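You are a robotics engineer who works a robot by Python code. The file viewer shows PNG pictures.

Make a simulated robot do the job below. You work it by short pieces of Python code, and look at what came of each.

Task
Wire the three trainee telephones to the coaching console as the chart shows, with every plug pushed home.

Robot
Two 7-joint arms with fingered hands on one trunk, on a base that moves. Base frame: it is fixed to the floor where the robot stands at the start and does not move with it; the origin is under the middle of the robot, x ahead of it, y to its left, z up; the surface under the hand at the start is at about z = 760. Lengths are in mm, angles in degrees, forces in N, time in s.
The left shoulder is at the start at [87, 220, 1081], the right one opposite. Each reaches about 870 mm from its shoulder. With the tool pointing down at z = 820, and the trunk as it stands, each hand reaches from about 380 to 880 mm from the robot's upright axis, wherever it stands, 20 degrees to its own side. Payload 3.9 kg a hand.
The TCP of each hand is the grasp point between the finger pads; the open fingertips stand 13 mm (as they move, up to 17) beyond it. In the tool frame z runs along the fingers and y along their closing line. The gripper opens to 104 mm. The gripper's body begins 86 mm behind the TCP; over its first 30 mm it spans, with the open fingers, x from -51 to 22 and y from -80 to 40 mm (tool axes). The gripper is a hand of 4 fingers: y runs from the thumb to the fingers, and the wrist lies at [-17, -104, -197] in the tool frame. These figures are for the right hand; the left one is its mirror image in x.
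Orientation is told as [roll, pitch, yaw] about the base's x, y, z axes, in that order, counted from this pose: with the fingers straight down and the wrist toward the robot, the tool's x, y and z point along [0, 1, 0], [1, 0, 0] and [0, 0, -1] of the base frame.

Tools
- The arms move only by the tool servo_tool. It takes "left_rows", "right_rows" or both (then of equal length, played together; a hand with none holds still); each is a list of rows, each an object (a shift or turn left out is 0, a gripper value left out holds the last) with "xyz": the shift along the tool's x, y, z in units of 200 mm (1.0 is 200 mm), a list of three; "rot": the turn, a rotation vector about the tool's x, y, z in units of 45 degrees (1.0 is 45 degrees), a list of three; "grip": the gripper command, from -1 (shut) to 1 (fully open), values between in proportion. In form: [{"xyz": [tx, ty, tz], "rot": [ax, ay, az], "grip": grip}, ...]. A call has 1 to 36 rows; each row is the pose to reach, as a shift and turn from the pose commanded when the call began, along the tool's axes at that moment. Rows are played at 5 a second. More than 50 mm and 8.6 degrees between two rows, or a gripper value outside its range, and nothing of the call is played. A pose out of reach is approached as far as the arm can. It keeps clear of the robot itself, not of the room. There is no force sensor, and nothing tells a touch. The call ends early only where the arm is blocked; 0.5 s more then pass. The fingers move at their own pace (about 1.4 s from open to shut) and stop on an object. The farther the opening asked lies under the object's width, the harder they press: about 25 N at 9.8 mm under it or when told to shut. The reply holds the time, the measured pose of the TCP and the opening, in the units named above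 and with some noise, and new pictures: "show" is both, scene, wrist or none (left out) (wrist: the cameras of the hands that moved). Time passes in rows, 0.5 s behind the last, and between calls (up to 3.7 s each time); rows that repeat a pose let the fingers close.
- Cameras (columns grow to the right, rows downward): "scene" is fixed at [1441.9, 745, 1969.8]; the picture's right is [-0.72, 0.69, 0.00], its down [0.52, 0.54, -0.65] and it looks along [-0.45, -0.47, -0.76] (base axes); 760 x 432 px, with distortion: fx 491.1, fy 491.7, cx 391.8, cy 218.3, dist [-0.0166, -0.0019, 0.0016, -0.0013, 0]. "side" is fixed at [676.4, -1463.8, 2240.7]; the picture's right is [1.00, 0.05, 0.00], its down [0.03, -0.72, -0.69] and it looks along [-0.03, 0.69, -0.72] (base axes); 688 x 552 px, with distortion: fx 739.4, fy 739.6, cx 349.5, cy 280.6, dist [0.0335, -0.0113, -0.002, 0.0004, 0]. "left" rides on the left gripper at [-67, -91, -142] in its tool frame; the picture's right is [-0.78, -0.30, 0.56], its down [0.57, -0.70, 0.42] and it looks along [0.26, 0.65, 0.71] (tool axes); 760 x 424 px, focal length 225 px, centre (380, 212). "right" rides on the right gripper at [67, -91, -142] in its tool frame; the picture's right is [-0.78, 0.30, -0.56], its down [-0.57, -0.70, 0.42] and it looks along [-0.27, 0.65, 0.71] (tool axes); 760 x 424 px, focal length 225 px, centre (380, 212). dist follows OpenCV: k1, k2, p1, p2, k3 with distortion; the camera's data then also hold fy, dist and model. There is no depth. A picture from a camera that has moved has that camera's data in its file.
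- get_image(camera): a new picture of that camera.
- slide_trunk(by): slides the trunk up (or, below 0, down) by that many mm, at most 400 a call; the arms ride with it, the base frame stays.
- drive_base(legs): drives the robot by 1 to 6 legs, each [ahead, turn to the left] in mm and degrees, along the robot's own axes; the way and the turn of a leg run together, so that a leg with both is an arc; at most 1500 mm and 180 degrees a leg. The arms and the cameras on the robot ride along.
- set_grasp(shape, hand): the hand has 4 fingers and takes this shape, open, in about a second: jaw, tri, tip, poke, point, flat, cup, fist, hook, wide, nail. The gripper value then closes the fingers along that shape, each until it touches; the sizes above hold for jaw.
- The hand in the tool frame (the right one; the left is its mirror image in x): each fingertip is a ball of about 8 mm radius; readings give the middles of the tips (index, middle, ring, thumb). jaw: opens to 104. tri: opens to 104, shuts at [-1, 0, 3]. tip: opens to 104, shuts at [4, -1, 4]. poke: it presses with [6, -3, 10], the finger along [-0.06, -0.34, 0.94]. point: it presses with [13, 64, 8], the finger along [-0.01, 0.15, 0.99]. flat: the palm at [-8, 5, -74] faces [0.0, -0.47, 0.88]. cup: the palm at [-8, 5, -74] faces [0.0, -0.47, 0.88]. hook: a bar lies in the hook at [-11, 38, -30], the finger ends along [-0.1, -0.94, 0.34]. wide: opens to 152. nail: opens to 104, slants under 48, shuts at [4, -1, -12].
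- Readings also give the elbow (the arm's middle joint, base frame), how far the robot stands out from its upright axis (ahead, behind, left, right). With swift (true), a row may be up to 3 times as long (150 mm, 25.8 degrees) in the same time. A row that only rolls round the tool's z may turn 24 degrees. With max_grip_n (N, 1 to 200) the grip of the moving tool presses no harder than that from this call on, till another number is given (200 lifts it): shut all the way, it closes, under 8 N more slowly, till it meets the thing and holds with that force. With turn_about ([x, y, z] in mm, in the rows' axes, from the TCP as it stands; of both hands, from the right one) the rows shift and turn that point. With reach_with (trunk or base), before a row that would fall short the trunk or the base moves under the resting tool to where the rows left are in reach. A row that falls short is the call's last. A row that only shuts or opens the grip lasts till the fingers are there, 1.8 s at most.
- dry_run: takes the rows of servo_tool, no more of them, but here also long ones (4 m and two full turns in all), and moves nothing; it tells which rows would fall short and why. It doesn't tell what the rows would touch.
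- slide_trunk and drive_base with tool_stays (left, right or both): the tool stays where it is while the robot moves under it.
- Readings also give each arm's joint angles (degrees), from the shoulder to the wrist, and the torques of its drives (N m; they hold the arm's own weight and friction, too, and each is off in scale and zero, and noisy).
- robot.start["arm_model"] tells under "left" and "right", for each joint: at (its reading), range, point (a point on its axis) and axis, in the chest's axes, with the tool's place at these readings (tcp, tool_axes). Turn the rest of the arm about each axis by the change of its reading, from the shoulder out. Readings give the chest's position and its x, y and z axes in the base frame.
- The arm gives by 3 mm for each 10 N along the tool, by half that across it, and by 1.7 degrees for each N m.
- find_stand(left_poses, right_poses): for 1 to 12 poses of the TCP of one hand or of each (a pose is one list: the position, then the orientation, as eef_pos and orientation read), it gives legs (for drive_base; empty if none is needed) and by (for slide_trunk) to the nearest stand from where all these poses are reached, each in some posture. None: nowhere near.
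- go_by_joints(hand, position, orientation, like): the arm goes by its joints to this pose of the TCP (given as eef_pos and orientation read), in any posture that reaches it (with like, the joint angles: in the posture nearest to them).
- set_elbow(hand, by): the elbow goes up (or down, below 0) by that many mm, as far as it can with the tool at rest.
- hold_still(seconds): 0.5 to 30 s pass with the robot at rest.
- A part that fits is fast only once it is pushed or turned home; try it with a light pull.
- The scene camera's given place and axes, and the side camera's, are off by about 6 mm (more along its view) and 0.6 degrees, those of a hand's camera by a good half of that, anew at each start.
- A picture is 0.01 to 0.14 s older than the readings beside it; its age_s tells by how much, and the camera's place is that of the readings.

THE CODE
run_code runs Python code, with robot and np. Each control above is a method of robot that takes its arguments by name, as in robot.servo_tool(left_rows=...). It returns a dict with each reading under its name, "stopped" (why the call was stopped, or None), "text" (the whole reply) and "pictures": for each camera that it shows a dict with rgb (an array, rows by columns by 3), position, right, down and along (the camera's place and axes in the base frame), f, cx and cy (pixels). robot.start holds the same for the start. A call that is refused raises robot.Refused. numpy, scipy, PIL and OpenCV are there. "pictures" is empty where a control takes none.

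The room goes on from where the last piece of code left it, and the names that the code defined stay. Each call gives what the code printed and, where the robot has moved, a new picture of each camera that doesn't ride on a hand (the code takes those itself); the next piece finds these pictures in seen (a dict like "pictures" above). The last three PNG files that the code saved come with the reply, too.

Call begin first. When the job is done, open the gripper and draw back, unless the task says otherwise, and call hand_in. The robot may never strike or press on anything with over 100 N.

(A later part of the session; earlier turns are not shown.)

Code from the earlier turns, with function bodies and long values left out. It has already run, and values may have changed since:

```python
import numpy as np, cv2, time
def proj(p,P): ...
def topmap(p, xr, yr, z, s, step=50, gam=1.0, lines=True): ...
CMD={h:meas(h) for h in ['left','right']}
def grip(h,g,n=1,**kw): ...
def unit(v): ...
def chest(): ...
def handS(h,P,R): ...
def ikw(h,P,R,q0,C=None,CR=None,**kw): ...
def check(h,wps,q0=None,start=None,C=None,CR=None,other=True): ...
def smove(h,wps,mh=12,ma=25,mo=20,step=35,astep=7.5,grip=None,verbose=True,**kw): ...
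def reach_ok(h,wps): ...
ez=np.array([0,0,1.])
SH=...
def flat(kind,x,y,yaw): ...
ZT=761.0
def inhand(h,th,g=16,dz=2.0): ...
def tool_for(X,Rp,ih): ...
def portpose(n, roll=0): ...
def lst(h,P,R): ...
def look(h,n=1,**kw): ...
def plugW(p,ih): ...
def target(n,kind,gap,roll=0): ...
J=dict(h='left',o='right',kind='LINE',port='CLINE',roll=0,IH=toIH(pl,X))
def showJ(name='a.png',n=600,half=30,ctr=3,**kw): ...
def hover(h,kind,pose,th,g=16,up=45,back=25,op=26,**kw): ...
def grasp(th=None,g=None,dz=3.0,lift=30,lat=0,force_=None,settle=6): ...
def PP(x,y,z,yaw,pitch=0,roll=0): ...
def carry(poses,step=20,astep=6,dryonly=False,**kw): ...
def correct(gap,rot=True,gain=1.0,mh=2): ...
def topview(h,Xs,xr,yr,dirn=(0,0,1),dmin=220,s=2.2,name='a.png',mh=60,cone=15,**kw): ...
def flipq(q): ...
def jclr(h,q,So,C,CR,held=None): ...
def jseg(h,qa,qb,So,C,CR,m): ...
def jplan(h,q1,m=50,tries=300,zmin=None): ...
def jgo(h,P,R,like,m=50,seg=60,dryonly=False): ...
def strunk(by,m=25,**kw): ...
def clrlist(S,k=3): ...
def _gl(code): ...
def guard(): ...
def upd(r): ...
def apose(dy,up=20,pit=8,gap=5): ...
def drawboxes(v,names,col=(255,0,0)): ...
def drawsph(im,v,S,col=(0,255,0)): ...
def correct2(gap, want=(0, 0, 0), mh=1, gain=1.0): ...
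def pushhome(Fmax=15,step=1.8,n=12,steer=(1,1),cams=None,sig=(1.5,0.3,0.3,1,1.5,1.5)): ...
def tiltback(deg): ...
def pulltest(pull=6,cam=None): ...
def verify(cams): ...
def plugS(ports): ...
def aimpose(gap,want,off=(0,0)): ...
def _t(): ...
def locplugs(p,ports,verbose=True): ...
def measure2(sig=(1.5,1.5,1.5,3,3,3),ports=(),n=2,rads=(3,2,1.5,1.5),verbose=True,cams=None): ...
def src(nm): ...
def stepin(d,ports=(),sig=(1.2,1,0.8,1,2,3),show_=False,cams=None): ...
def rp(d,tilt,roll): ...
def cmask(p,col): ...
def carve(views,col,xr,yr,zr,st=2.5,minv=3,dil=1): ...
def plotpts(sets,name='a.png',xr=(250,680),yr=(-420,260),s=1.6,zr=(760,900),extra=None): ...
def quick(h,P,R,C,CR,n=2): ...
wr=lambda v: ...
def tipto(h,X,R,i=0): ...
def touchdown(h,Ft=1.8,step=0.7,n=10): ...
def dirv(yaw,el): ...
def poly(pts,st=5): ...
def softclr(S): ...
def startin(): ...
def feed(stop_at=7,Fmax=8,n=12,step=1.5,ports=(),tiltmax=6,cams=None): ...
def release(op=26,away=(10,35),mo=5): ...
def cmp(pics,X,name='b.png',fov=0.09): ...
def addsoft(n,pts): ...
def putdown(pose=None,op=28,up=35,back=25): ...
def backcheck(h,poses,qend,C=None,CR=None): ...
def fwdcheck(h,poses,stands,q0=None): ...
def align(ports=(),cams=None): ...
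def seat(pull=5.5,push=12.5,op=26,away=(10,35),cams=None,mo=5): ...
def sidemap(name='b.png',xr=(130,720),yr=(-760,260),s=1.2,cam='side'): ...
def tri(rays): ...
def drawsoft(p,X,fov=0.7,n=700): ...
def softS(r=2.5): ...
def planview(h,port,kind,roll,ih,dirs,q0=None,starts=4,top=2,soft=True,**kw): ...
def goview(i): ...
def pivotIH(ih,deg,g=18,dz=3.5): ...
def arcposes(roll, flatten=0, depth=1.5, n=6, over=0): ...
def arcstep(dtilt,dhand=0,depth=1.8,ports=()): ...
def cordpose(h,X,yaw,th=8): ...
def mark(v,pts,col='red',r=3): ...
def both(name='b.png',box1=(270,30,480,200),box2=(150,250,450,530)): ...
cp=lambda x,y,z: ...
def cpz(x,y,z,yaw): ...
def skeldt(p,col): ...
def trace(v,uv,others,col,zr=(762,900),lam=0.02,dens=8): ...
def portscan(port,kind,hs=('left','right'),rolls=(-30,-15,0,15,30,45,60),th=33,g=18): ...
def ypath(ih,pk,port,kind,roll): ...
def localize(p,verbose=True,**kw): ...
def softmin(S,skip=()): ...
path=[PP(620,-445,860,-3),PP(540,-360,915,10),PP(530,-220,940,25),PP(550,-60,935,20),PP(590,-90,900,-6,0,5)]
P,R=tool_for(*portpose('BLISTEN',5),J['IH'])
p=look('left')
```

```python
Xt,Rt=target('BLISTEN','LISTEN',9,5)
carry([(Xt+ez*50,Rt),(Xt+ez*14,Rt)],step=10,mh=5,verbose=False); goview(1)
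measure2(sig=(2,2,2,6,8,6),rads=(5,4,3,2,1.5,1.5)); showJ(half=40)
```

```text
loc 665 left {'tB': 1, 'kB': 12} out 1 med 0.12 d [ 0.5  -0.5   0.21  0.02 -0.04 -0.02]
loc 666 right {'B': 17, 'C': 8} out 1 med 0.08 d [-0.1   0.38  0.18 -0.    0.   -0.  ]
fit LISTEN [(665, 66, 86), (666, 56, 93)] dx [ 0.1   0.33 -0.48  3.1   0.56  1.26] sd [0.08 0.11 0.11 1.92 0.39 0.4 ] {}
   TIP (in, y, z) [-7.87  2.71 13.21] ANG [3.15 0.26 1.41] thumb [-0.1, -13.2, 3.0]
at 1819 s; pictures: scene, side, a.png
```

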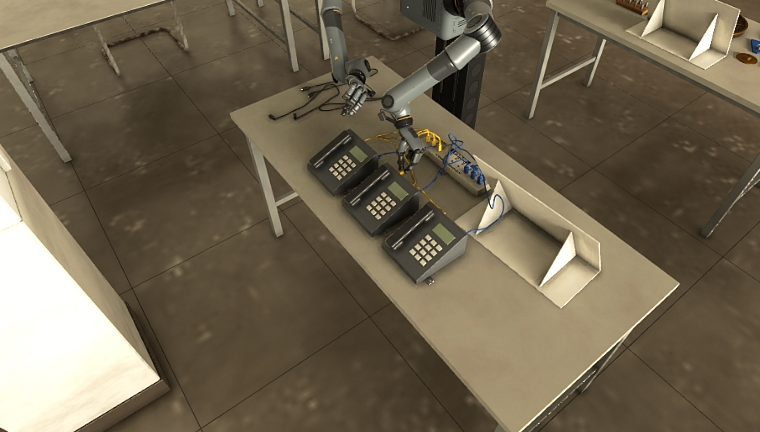

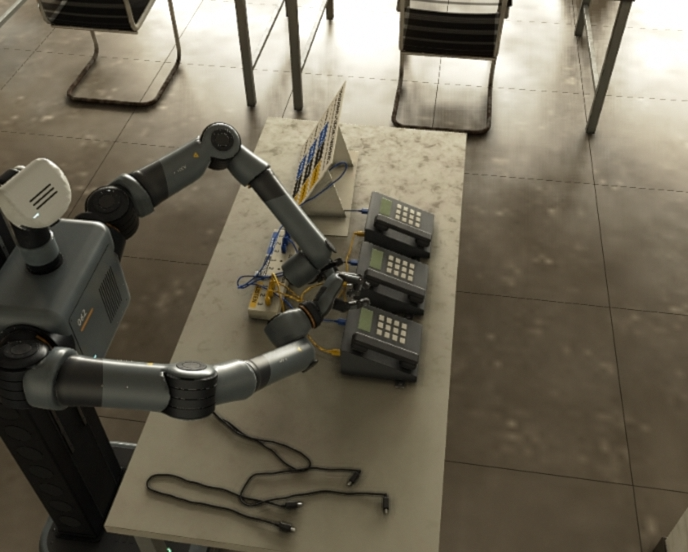

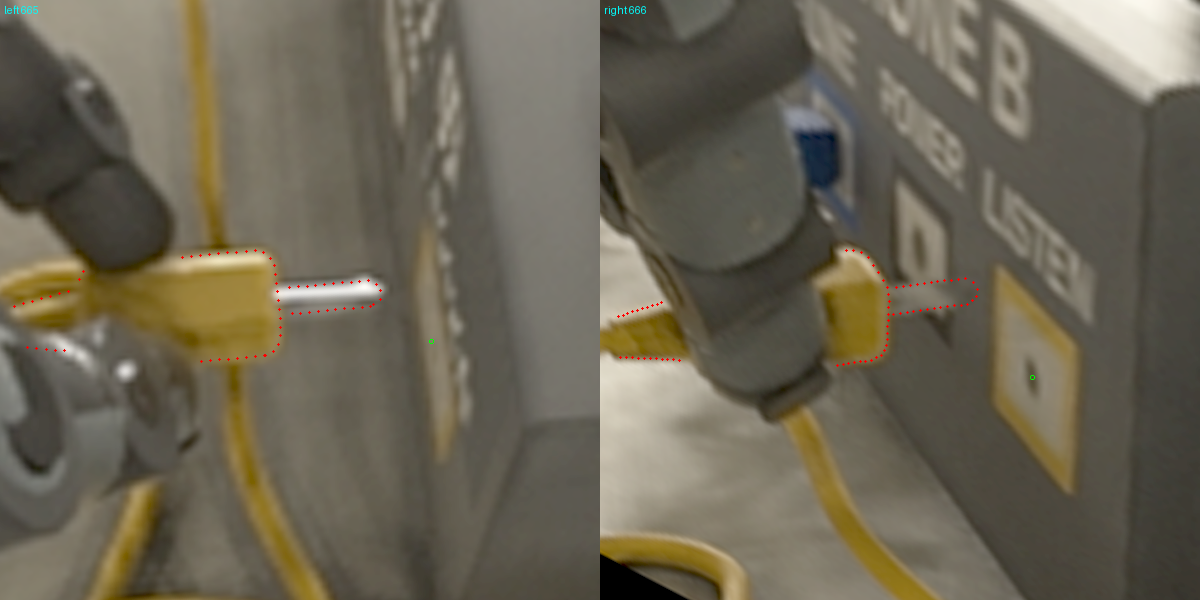

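```python
correct(6); measure2(verbose=False); align(); startin(); print(feed(6.5,8)); showJ()
```

```text
to home: clr (11.9, 8, 'phB') (118.4, 9, 'bLISTEN3') other 40 marg 34
   TIP (in, y, z) [-5.86  0.91  0.21] ANG [2.6  0.06 2.21] thumb [-0.1, -13.2, 3.0]
   to home: clr (12.5, 0, 'phB') (117.0, 9, 'bLISTEN3') other 45 marg 34
   TIP (in, y, z) [-4.08 -0.15  0.27] ANG [ 2.52 -0.08  0.08] thumb [-0.1, -13.2, 3.0]
   to home: clr (11.9, 0, 'phB') (117.8, 9, 'bLISTEN3') other 44 marg 34
   TIP (in, y, z) [-2.42  0.16 -0.17] ANG [ 3.35 -0.08  0.04] thumb [-0.1, -13.2, 3.0]
   TIP (in, y, z) [-0.63 -1.38 -0.17] ANG [ 3.41  0.68 -2.68] thumb [1.2, -11.8, 3.5]
      adv 1.5 F [ 0.4  0.2 -0.4] gap 8.7
   TIP (in, y, z) [ 0.64  0.22 -0.76] ANG [ 3.41  1.2  -2.63] thumb [1.2, -11.8, 3.5]
      adv 3.0 F [ 0.3  0.1 -0.2] gap 8.7
   TIP (in, y, z) [2.81 0.32 0.12] ANG [ 3.52 -1.13 -1.61] thumb [0.0, -13.0, 2.2]
      adv 4.5 F [ 0.8  0.7 -0.2] gap 8.6
   TIP (in, y, z) [3.4  0.21 0.12] ANG [ 3.51  0.6  -2.6 ] thumb [-0.2, -12.0, 3.3]
      adv 6.0 F [ 2.3  0.5 -0.2] gap 7.8
   TIP (in, y, z) [4.21 0.38 0.14] ANG [ 3.54  0.47 -3.11] thumb [1.2, -10.8, 2.8]
      adv 7.5 F [ 3.3 -0.3 -0.9] gap 7.2
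   TIP (in, y, z) [4.49 0.25 0.23] ANG [ 3.43 -0.61 -3.3 ] thumb [1.2, -10.8, 2.8]
      adv 9.0 F [ 4.5 -1.1 -0.8] gap 7.2
   TIP (in, y, z) [6.61 0.27 0.51] ANG [ 3.53 -0.99 -1.91] thumb [-0.3, -10.3, 3.3]
      adv 10.5 F [ 2.7 -0.8  0.5] gap 7.2
True
at 1832 s; pictures: scene, side, a.png
```

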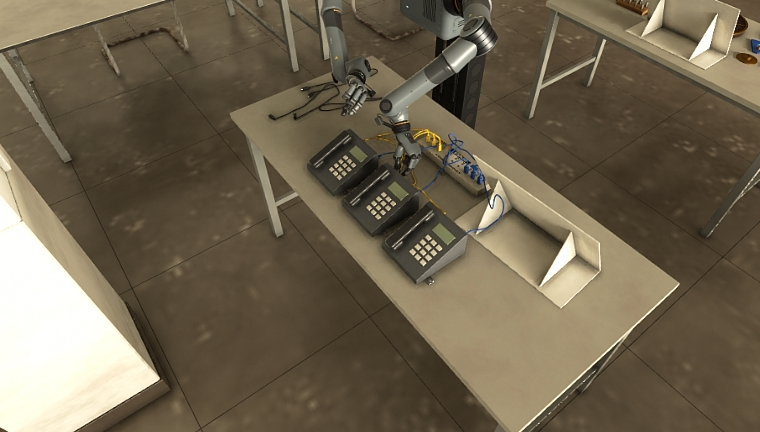

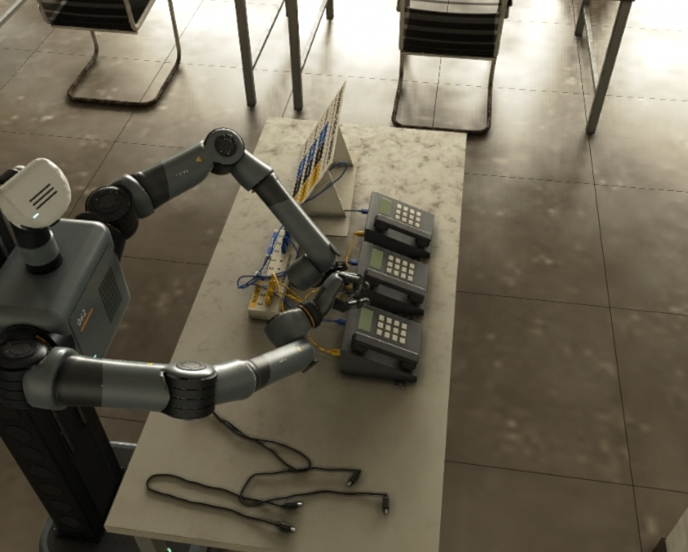

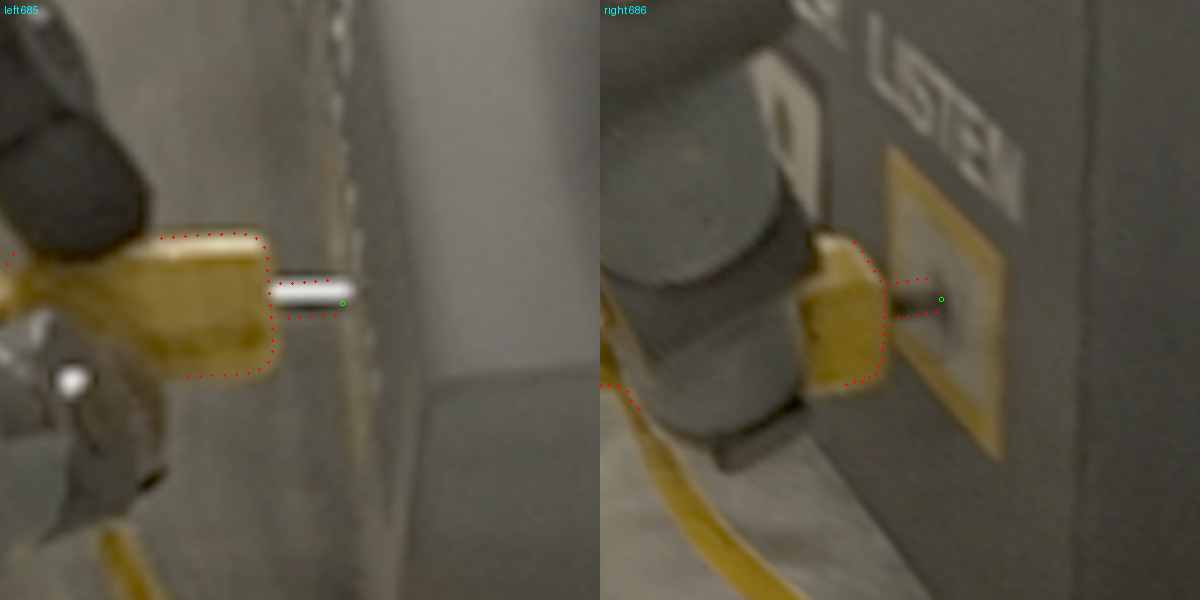

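```python
h='left'
grip(h,-1,2,max_grip_n=19); ok=feed(13.2,14.5,n=11); print(ok); showJ()
```

```text
TIP (in, y, z) [6.9  0.18 0.61] ANG [ 3.6   0.02 -1.97] thumb [0.7, -11.3, 3.4]
      adv 12.0 F [ 4.4 -1.4 -0.1] gap 7.5
   TIP (in, y, z) [ 7.84 -0.02  0.3 ] ANG [ 3.35 -0.33 -1.45] thumb [0.7, -11.3, 3.4]
      adv 13.5 F [ 6.3 -1.5 -1.4] gap 7.5
   TIP (in, y, z) [ 8.2  -0.09  0.71] ANG [ 3.26  0.02 -1.26] thumb [-0.1, -11.4, 2.7]
      adv 15.0 F [ 8.1 -0.8 -1.4] gap 7.6
   TIP (in, y, z) [8.73 0.01 0.79] ANG [ 2.99  0.23 -1.16] thumb [-0.1, -11.4, 2.7]
      adv 16.5 F [ 8.5 -1.5 -0.9] gap 7.6
   TIP (in, y, z) [8.96 0.23 0.24] ANG [ 2.84  1.08 -0.5 ] thumb [-0.1, -11.4, 2.7]
      adv 18.0 F [11.1 -1.1 -0.6] gap 7.6
   TIP (in, y, z) [9.39 0.07 0.33] ANG [ 2.76  1.18 -0.55] thumb [0.9, -10.7, 3.0]
      adv 19.5 F [12.1 -0.7 -1. ] gap 7.7
   TIP (in, y, z) [12.89 -0.49  0.47] ANG [ 2.8   1.29 -0.09] thumb [0.4, -10.5, 3.2]
      adv 21.0 F [10.  -1.1 -2. ] gap 7.7
   TIP (in, y, z) [13.63 -0.29  0.53] ANG [3.01 1.05 0.4 ] thumb [0.4, -10.5, 3.2]
      adv 22.5 F [10.4 -0.8 -0.4] gap 7.7
True
at 1842 s; pictures: scene, side, a.png
```

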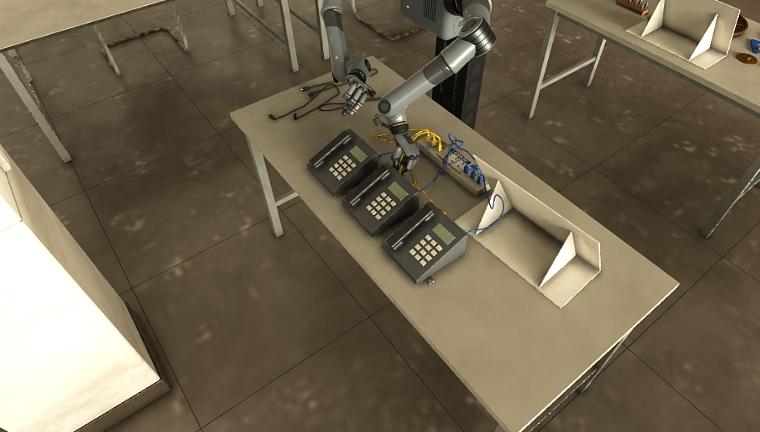

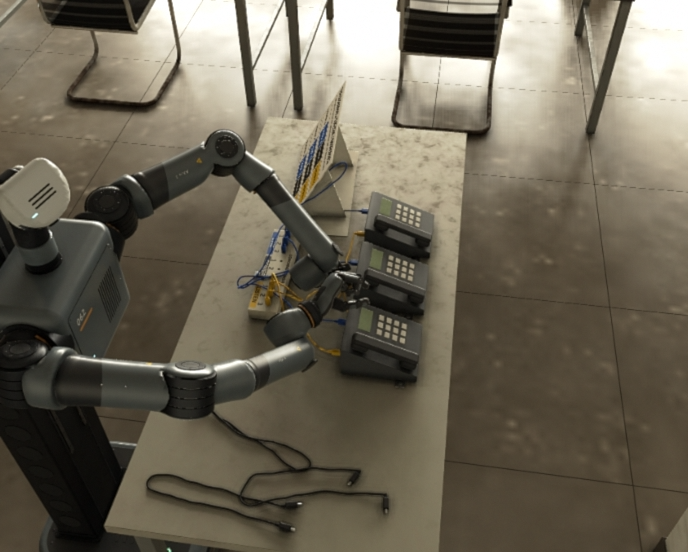

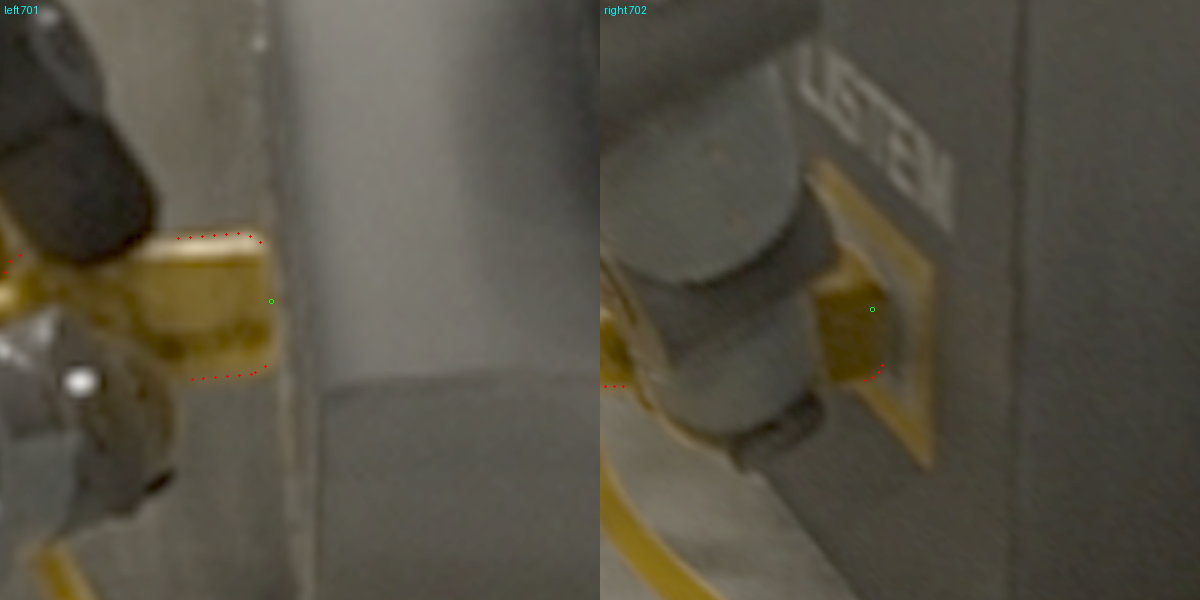

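```python
seat(away=(6,32))
```

```text
forces [np.float64(12.2), np.float64(-4.7), np.float64(12.9)]
away (13.5, 0, 'phB') 33
fit LISTEN [(706, 30, 30), (707, 90, 103)] dx [ 0.44 -0.32  0.66 -3.47 -0.31 -0.06] sd [0.15 0.13 0.11 1.6  0.5  0.76] {}
SEATED gap -0.06 (array([13.74, -0.34,  0.8 ]), array([-3.47, -0.31, -0.06]))
at 1855 s; pictures: scene, side, a.png, b.png
```

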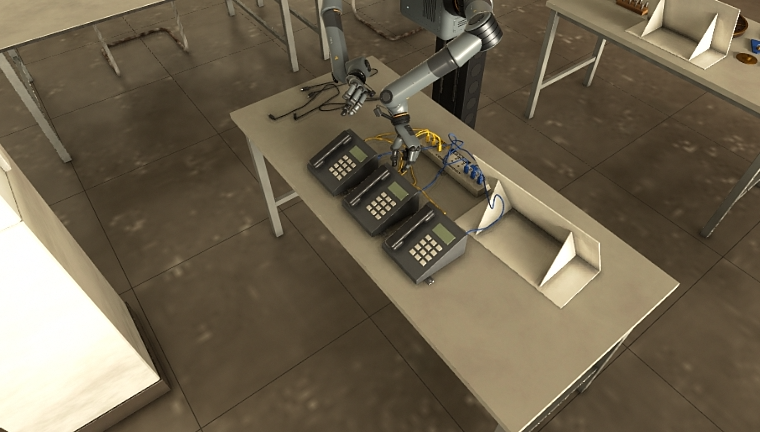

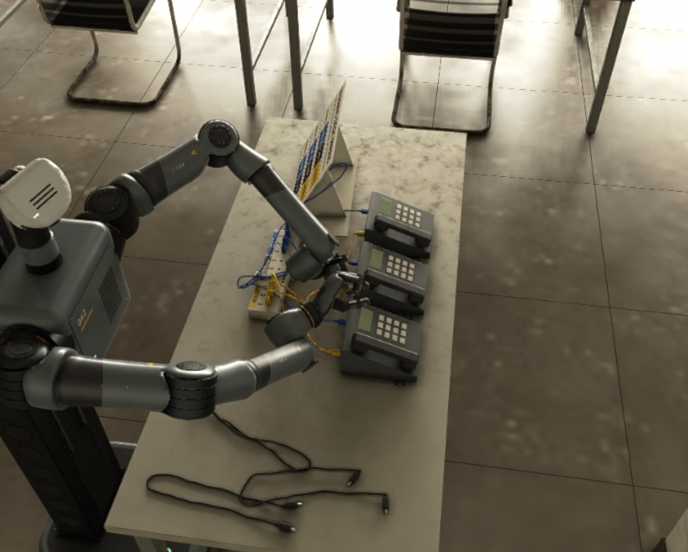

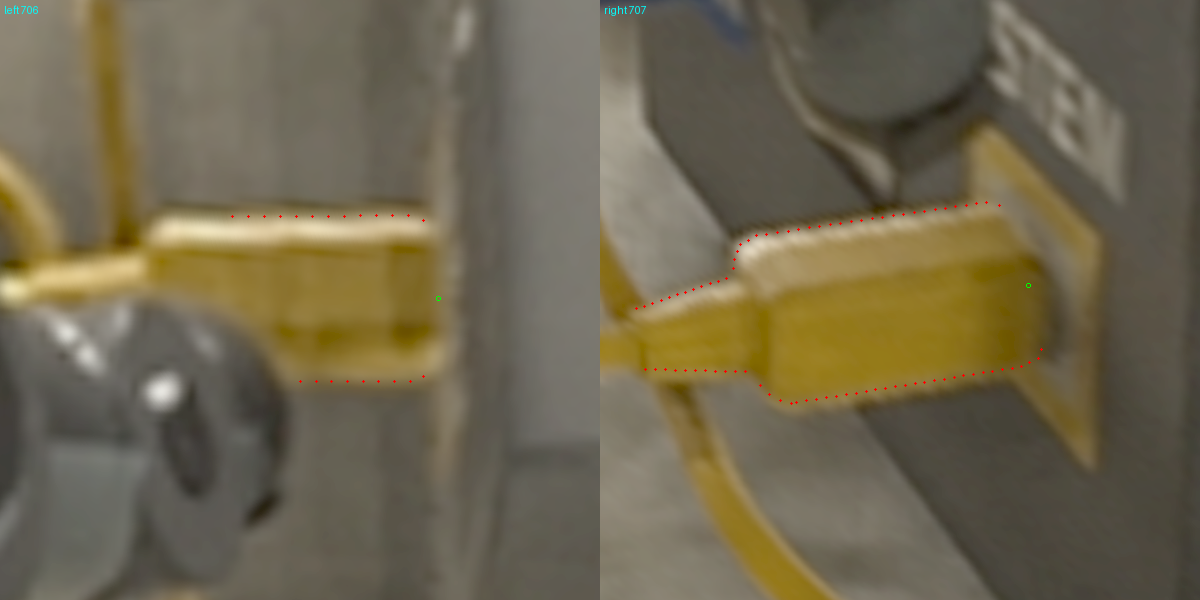

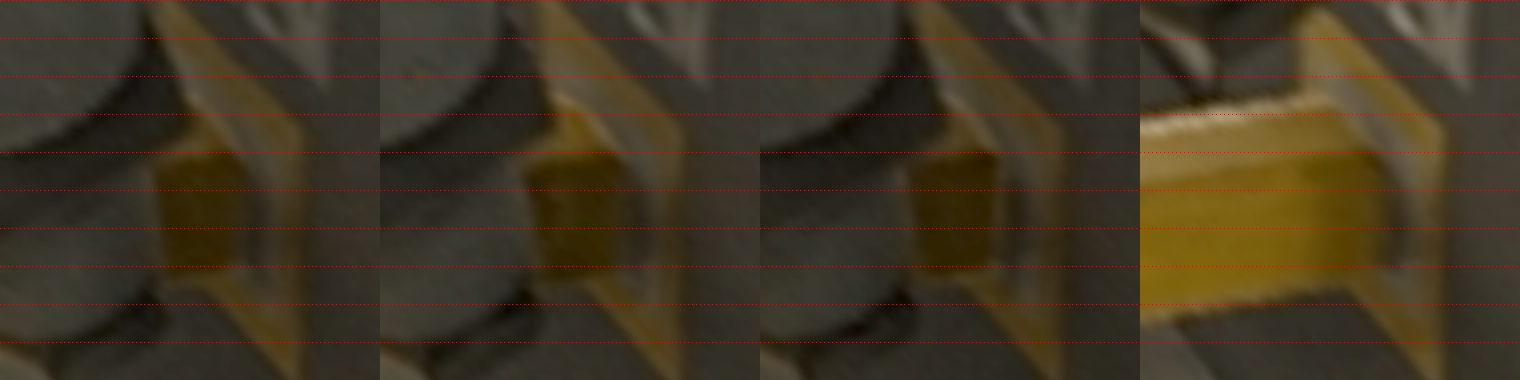

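```python
Pr,Rr=CMD['right']; smove('right',[(Pr+np.array([-10,-120,30]),Rr)],verbose=False)
Pl,Rl=CMD['left']; smove('left',[(Pl+np.array([-10,0,50]),Rl),(Pl+np.array([-20,20,150]),Rl)],mh=10,verbose=False)
Pl,Rl=CMD['left']; w=[(Pl+np.array([-120,60,100]),Rl)]; print(check('left',w)); smove('left',w,verbose=False)
VS=[look('right')]
p=topview('right',[(420,-330,790),(420,-100,790),(610,-330,790),(630,-60,790)],(300,700),(-440,60),dirn=unit(np.array([-0.1,-0.3,1])),dmin=260,s=2.2,mh=90,So=softS(12)); VS.append(p)
```

```text
{'hand': (139.0, 8, 'hsB'), 'arm': (279.3, 9, 'bLISTEN3'), 'marg': 18, 'ikerr': np.float64(0.0), 'other': 183, 'self': 234, 'q': array([ 111.,  127.,  -99.,  126., -117.,   97.,  -52.])}
loc 708 right {'C': 13, 'tC': 1} out 0 med 0.10 d [ 0.14 -0.02 -1.01  0.01  0.04 -0.  ]
  cand 5.25 pen 0.0 L 362 ang 8 [ 624. -266.  981.] [ 1.  1. 69.] [ 109.   -2. -133.   31.    4.   47.  129.]
loc 709 right {'con': 26, 'tC': 3, 'kC': 4} out 2 med 0.10 d [ 0.6  -0.5   0.67 -0.01  0.03 -0.06]
at 1863 s; pictures: scene, side, a.png
```

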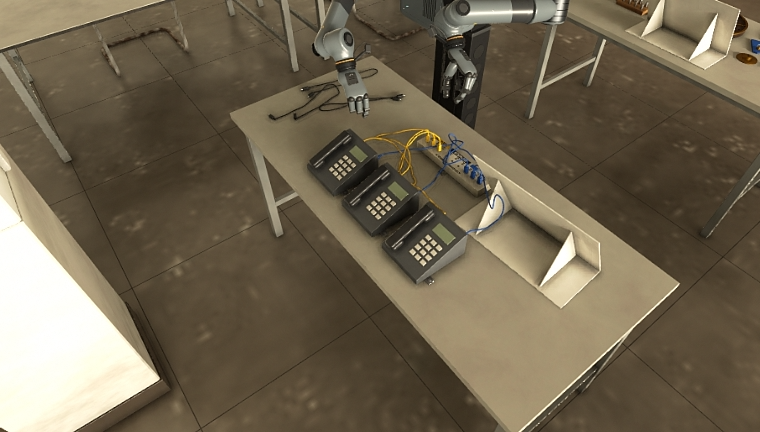

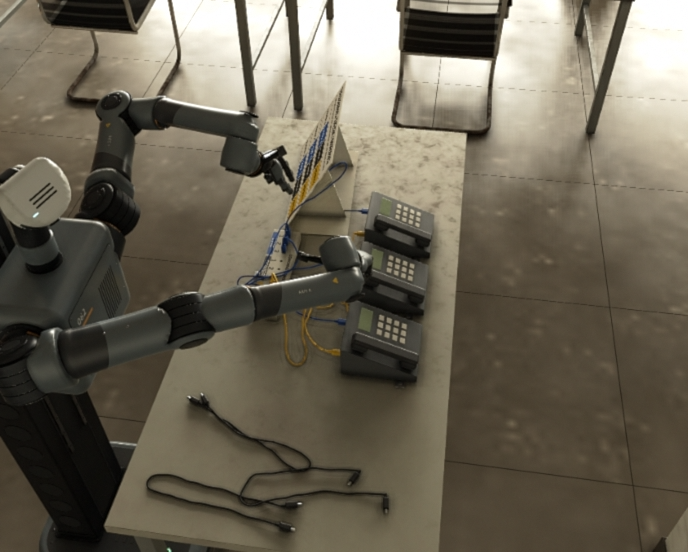

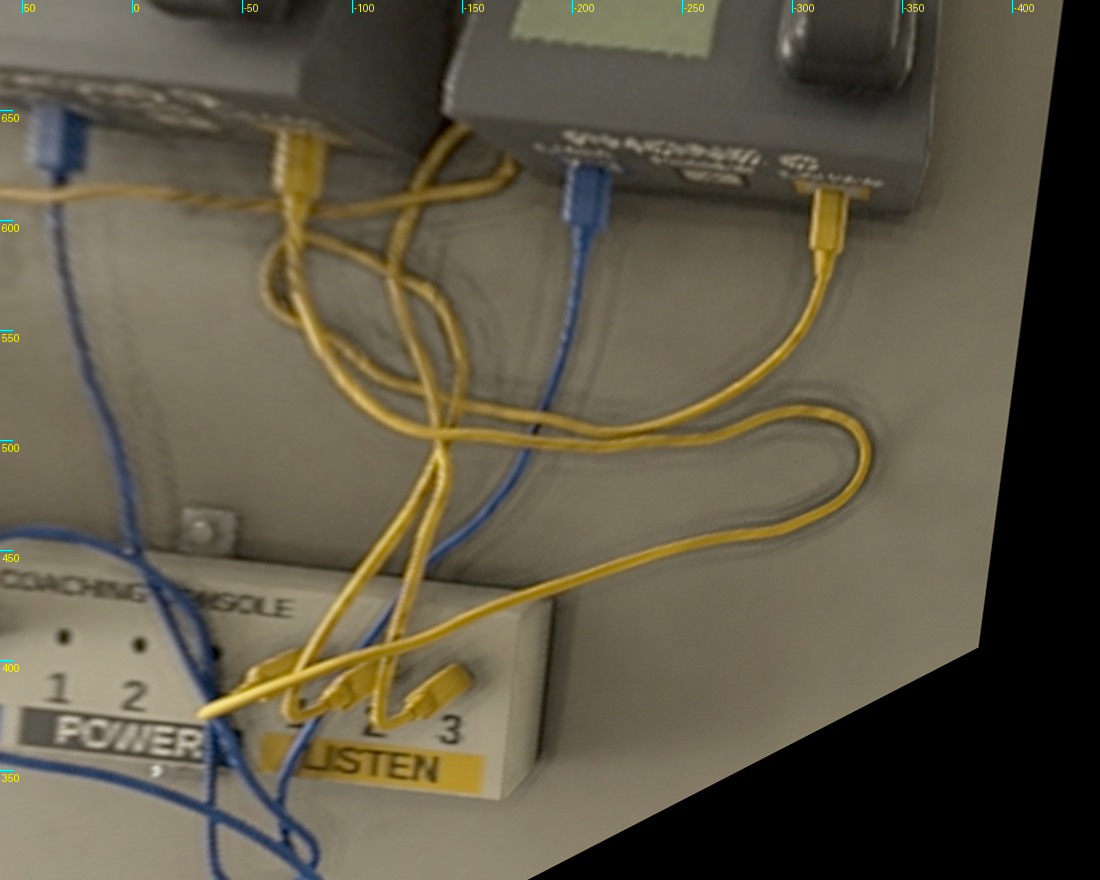

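```python
Pr,Rr=CMD['right']; smove('right',[(Pr+np.array([-40,-130,20]),Rr)],verbose=False); VS.append(look('right'))
p=VS[1]
def map2uv(p,xy,z=ZT+5): return proj(p,np.c_[np.array(xy,float),np.full(len(xy),z)])
def px2xy(px,xr,yr,s): return [(xr[1]-v/s,yr[1]-u/s) for u,v in px]
uv=map2uv(p,px2xy([(295,225),(300,290),(335,370),(390,422),(450,435),(560,445),(700,438),(800,410),(850,425),(865,465),(830,510),(760,533),(650,555),(520,598),(400,645),(300,675),(205,712)],(300,700),(-440,60),2.2))
T2=trace(p,uv,[VS[0],VS[2]],'yellow',dens=3); print(T2[::6].round().astype(int).tolist())
addsoft('Y2',[[592,-96,798]]+T2[::3].tolist()+[[409,-97,830]])
pk=topview('right',[(240,-440,765),(200,-700,765),(720,-730,765),(560,-600,765),(530,-780,765)],(150,780),(-830,-380),dirn=unit(np.array([0,0,1])),dmin=300,s=2.0,mh=90)
```

```text
loc 710 right {'con': 15, 'tC': 1} out 0 med 0.07 d [-0.41 -0.69  0.56  0.03  0.04  0.  ]
[[592, -97, 798], [563, -101, 801], [538, -115, 805], [519, -139, 817], [508, -164, 821], [505, -189, 823], [503, -210, 819], [503, -230, 813], [503, -249, 805], [504, -266, 793], [509, -285, 788], [514, -303, 782], [510, -318, 775], [500, -329, 762], [487, -332, 764], [472, -320, 767], [466, -305, 776], [462, -289, 788], [462, -274, 805], [461, -259, 815], [458, -242, 822], [454, -227, 833], [450, -211, 842], [445, -196, 850], [439, -178, 855], [435, -162, 863], [428, -139, 862], [416, -110, 855]]
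  cand 5.25 pen 0.0 L 318 ang 16 [ 558. -659.  884.] [16. 33. 71.] [ 100.   38. -129.   58.  -31.   68.  127.]
loc 711 right no features
at 1869 s; pictures: scene, side, a.png
```

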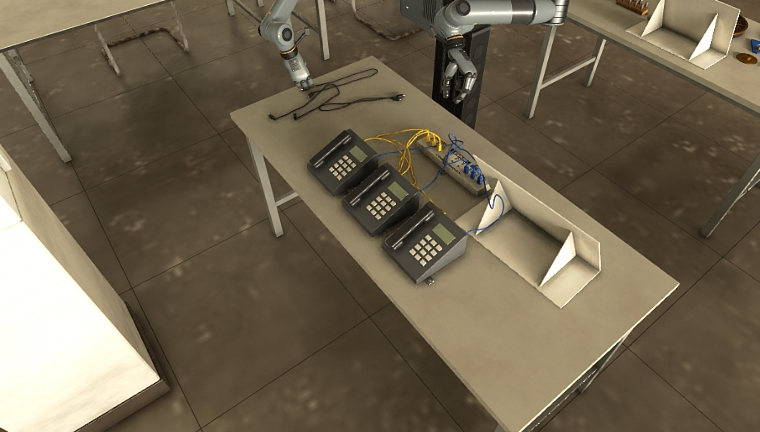

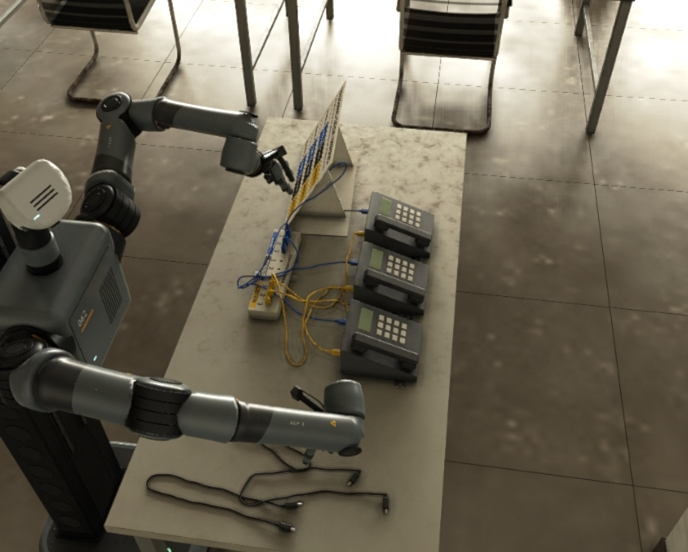

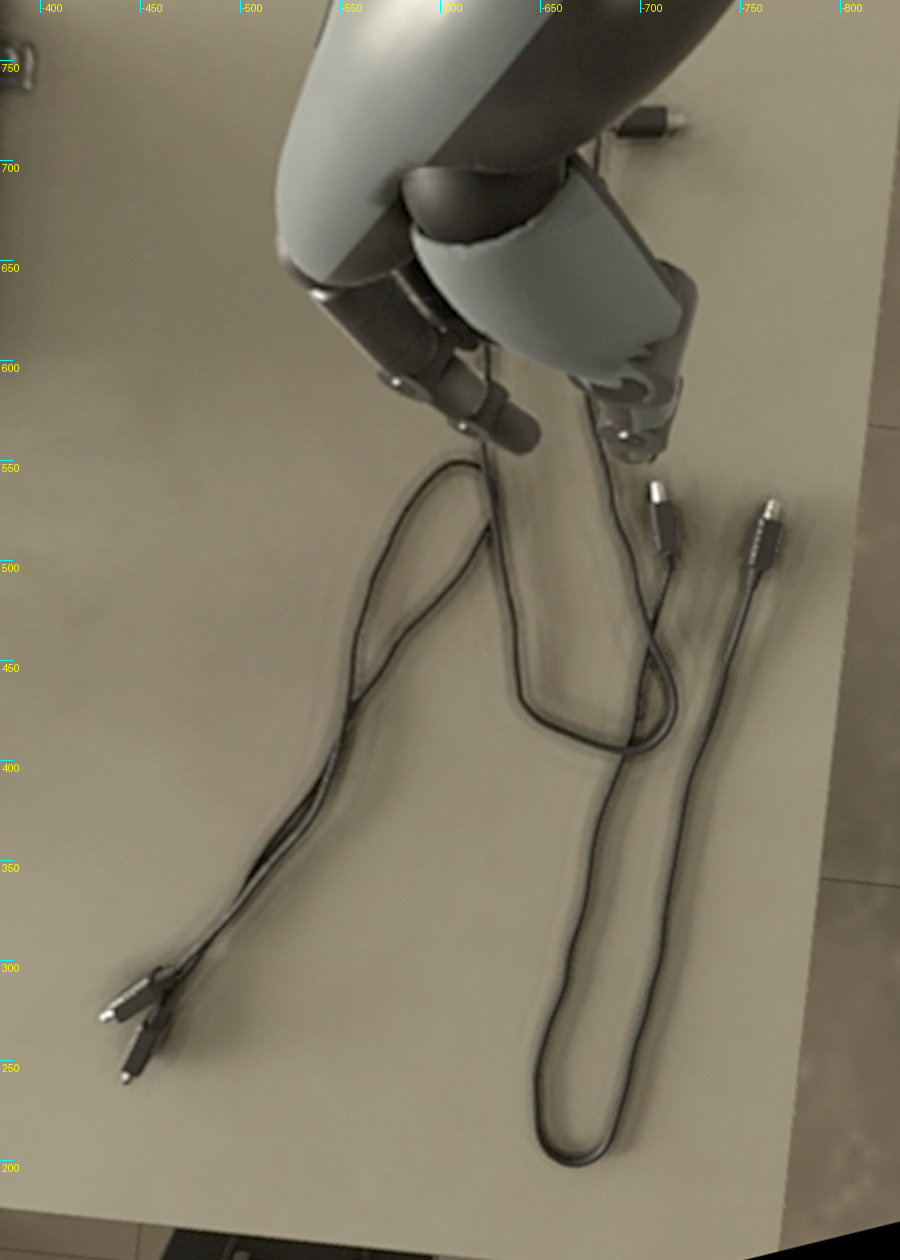

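```python
print(SH['POWER']); ih=inhand('left',26,18,3.5)
ps=[tool_for(*flat('POWER',640,-652,-120),ih),tool_for(*PP(640,-652,860,-120),ih),tool_for(*PP(600,-500,900,-60),ih),tool_for(*PP(560,-330,900,-10),ih),tool_for(*PP(580,-266,870,-6),ih),tool_for(*portpose('CPOWER',5),ih)]
C,CR=chest(); print(C)
for q0 in ([84,59,-115,88,-117,71,-5],[15,44,-37,89,7,-87,150]):
    fwdcheck('left',ps[::-1],[(C[0],C[1],-5,C[2])],q0)
lst('left',*ps[0])
portscan('CPOWER','POWER',hs=('left',),rolls=(-10,0,10),th=26)
for port in ('POWER3','POWER2','POWER1'): print(port); portscan(port,'POWER',rolls=(-40,-25,-10,5))
```

```text
{'L': 25.6, 'W': 10.6, 'H': 10.6, 'rb': 1.6, 'ln': 9.4, 'wn': 5.6, 'hn': 5.6, 'ch': 1.4, 'lb': 10, 'r0': 4.0, 'r1': 2.6}
[  -1.6 -470.5 1162.4]
(np.float64(-1.6), np.float64(-470.5), -5, np.float64(1162.4)) e 0 [88, 48, -112, 88, -114, 83, -1] marg 24 self 193 ik 0.0 arm (124.9, 'hsC') [72, 19, -91, 42, -80, 26, -148]
(np.float64(-1.6), np.float64(-470.5), -5, np.float64(1162.4)) e 0 [16, 7, -23, 90, -32, -106, 131] marg 2 self -23 ik 0.3 arm (62.4, 'table') [42, -6, -25, 57, 20, -55, 35]
    43 118.4 187 [ 64.  20. -81.  65.  54. -34.  71.]
    37 116.6 156 [ 53.  14. -60.  63.  44. -44.  58.]
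    25 122.7 190 [  69.   19.  -82.   42.  -89.   30. -147.]
    6 140.3 178 [ 102.    2. -141.   58.  156.   -3.   38.]
left -10 (5.6, 2, 'pCLINE') []
left 0 (9.5, 2, 'pCLINE') []
left 10 (9.0, 10, 'pCLISTEN') []
POWER3
left -40 (9.9, 0, 'console') [('B1', -8, 18), ('B2', -1, 8)]
left -25 (9.9, 0, 'console') [('B1', -7, 16), ('B2', -1, 8)]
left -10 (4.8, 1, 'pLISTEN1') [('B1', -10, 4), ('B2', 0, 8)]
left 5 (-0.9, 2, 'pLISTEN1') [('B1', -8, 17), ('B2', 1, 8), ('Y2', 7, 2)]
right -40 (9.9, 0, 'console') [('B1', -6, 6), ('B2', -2, 0)]
right -25 (9.9, 0, 'console') [('B1', -8, 17), ('B2', -1, 0)]
right -10 (7.8, 9, 'pLISTEN1') [('B1', -8, 17), ('B2', 0, 0)]
right 5 (2.8, 9, 'pLISTEN1') [('B1', -13, 12), ('B2', 1, 0)]
POWER2
left -40 (2.1, 13, 'bLINE3') [('B1', -5, 16), ('B2', 3, 13)]
left -25 (9.9, 0, 'console') [('B1', -6, 15), ('B2', 8, 0)]
left -10 (9.9, 0, 'console') [('B1', -8, 15), ('B2', 5, 0)]
left 5 (9.9, 0, 'console') [('B1', -7, 16), ('B2', 2, 0)]
right -40 (4.3, 5, 'bLINE3') [('B1', -8, 19), ('B2', 6, 5)]
right -25 (9.9, 0, 'console') [('B1', -7, 19), ('B2', 8, 8)]
right -10 (9.9, 0, 'console') [('B1', -4, 15), ('B2', 5, 8)]
right 5 (9.9, 0, 'console') [('B1', -5, 15), ('B2', 3, 8)]
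POWER1
left -40 (-9.1, 10, 'pLINE3') [('B1', -4, 24), ('B2', 0, 11)]
left -25 (-8.4, 10, 'pLINE3') [('B1', -7, 23), ('B2', 6, 11)]
left -10 (-1.1, 10, 'pLINE3') [('B1', -9, 23)]
left 5 (5.4, 9, 'pLINE3') [('B1', -8, 23)]
right -40 (-8.2, 3, 'bLINE3') [('B1', -12, 19), ('B2', -7, 15)]
right -25 (-6.7, 2, 'pLINE3') [('B1', -7, 23), ('B2', -1, 3)]
right -10 (-4.4, 2, 'pLINE3') [('B1', -6, 23), ('B2', 7, 3)]
right 5 (2.6, 1, 'pLINE3') [('B1', -5, 23)]
at 1869 s; pictures: none, as the robot has not moved
```

```python
Pr,Rr=CMD['right']; w=[(Pr+np.array([-30,-60,100]),Rr),(Pr+np.array([-150,-270,170]),Rr)]; print(check('right',w)); smove('right',w,verbose=False)
P,R=tool_for(*PP(600,-560,930,-110),ih); q,e=ikw('left',P,R,np.array([72,19,-91,42,-80,26,-148.]),marg=8); print(q,e)
w=[tool_for(*PP(540,-300,1000,-30),ih),(P,R)]; print(check('left',w),reach_ok('left',w))
```

```text
{'hand': (121.3, 0, 'table'), 'arm': (310.3, 9, 'table'), 'marg': 11, 'ikerr': np.float64(0.0), 'other': 481, 'self': 221, 'q': array([ 125.,   91., -136.,   82.,  -53.,   90.,  113.])}
[  97.66   51.19 -103.26   87.46  -91.99   31.84 -106.84] 0.20060693351076106
{'hand': (110.6, 21, 'hsC'), 'arm': (232.2, 9, 'hsC'), 'marg': 14, 'ikerr': np.float64(0.0), 'other': 317, 'self': 191, 'q': array([  94.,   52.,  -99.,   87.,  -95.,   34., -107.])} True
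at 1872 s; pictures: scene, side
```

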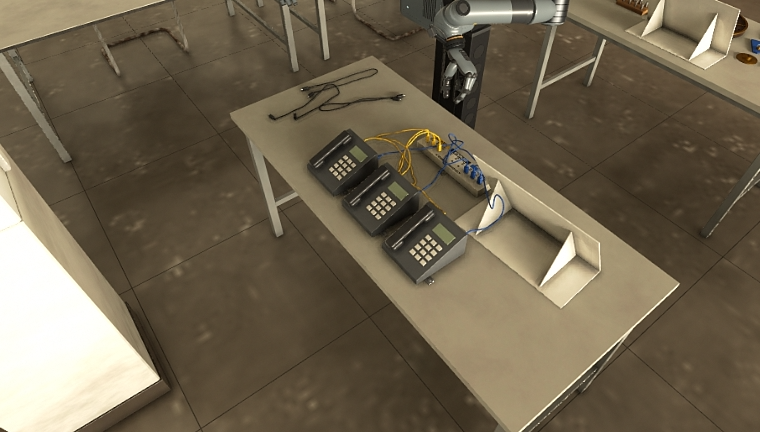

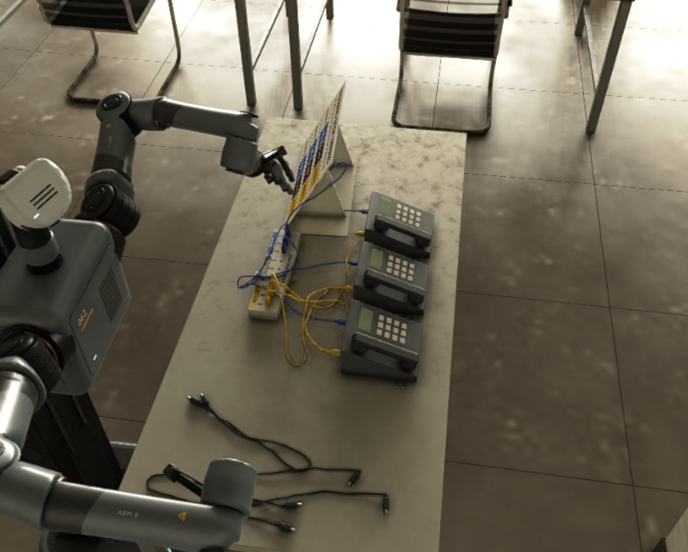

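```python
smove('left',w,verbose=False)
P,R=tool_for(*PP(650,-620,830,-120),ih); smove('left',[(P,R)],verbose=False)
p=look('left'); topmap(p,(540,780),(-780,-560),ZT+5,3.6,20,gam=0.6,lines=False).save('a.png')
```

```text
loc 712 left no features
at 1878 s; pictures: scene, side, a.png
```

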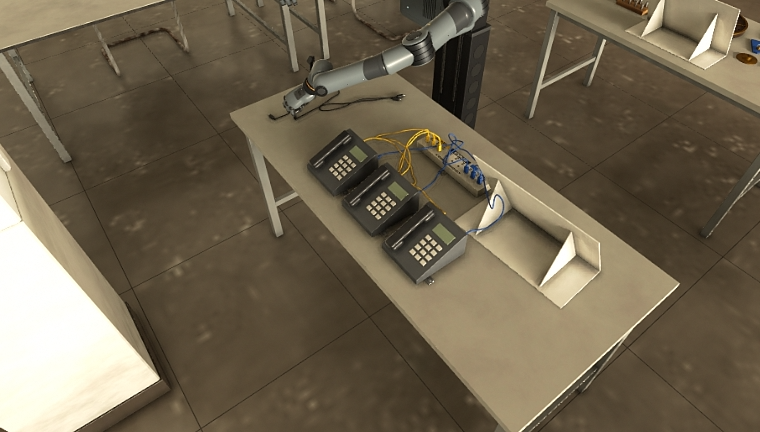

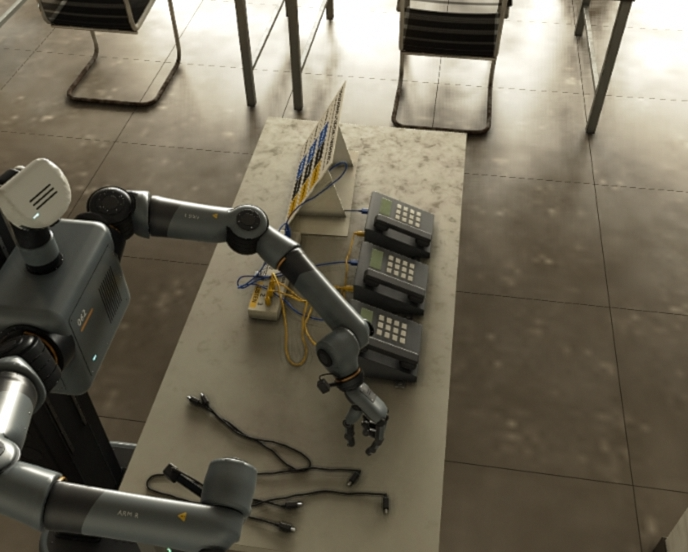

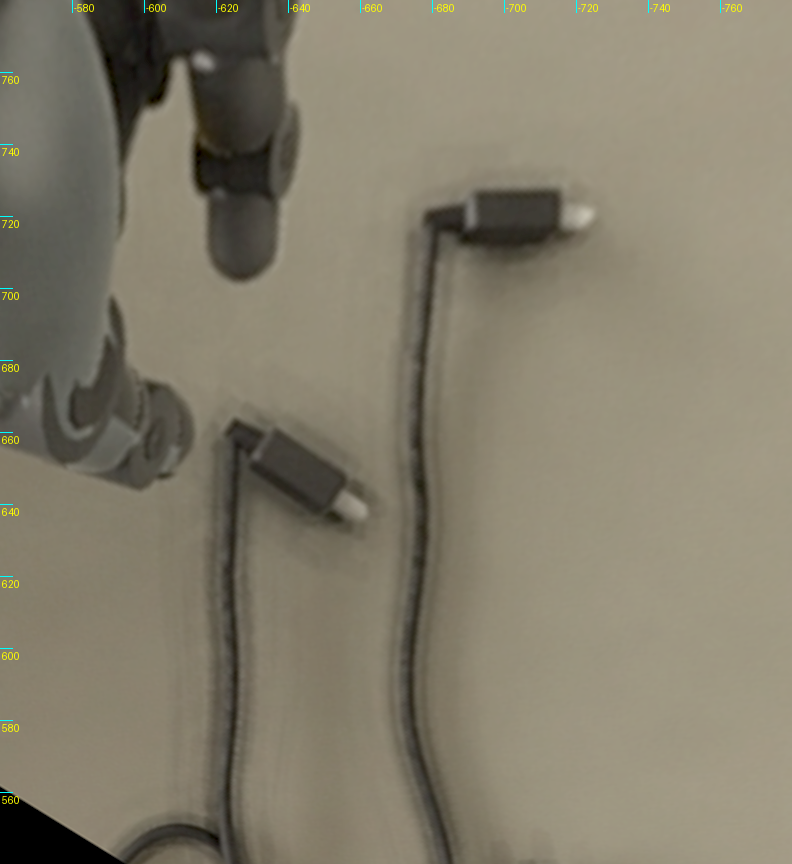

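```python
hover('left','POWER',flat('POWER',643,-653,-122),26,17,op=19)
```

```text
loc 713 left no features
fit POWER [(713, 58, 89)] dx [ 0.14 -1.62  0.03 -0.69 -0.09 -1.35] sd [0.17 0.13 0.3  0.95 0.96 0.48] {}
plug [ 641.31 -652.11  766.35] [  -0.69   -0.09 -123.35] q [  74.1   23.3  -87.1   44.8  -77.3   31.2 -153.2]
at 1880 s; pictures: scene, side, a.png
```

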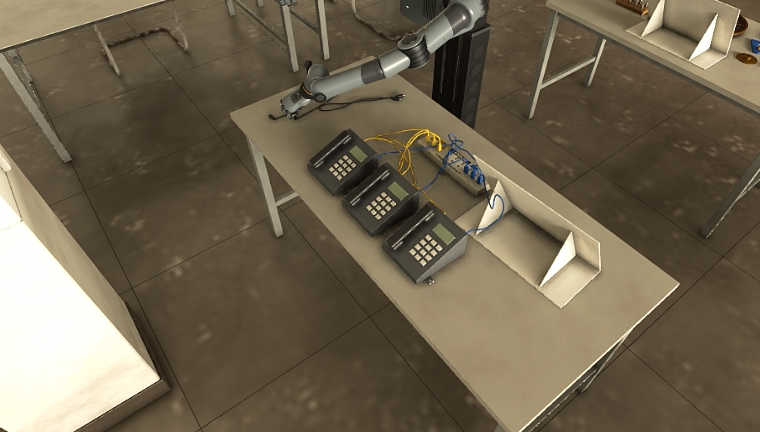

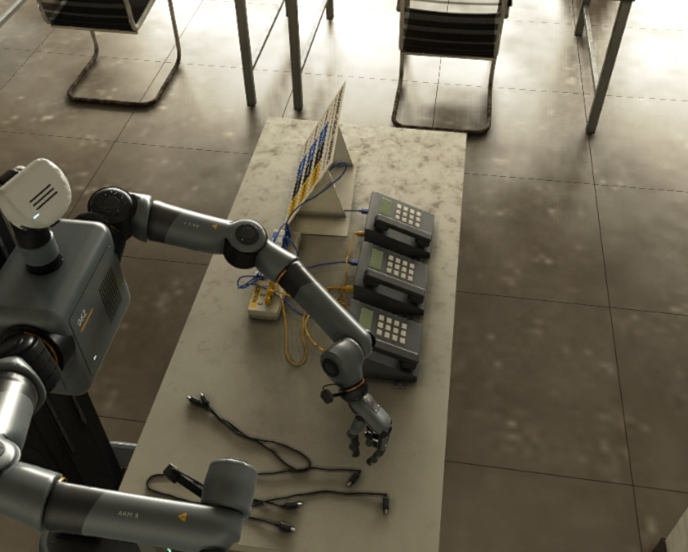

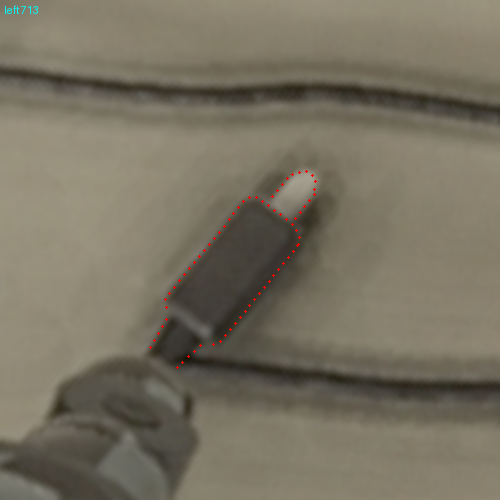

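```python
grasp(26,17,3.0,15,force_=15)
```

```text
down: off [ 0.46 -0.9   0.82] perr [0.52 1.   1.5 ] F [ 1.6 -2.1 -5.6]
closed 0.5 [ -6.6   8.    3.5   1.2 -13.4   3.6]
fit POWER [(715, 17, 68)] dx [ -0.4   -0.02  -0.05  -0.32   0.43 -10.66] sd [0.23 0.42 0.95 2.93 2.87 1.28] {}
held 0.0 [ -8.3   8.8   4.7   2.5 -11.6   4. ] tips in plug [array([-15.8,   9.8,   3.6]), array([-15.7, -13.2,   1.5])] [  -0.4     0.4  -133.98]
at 1892 s; pictures: scene, side, a.png
```

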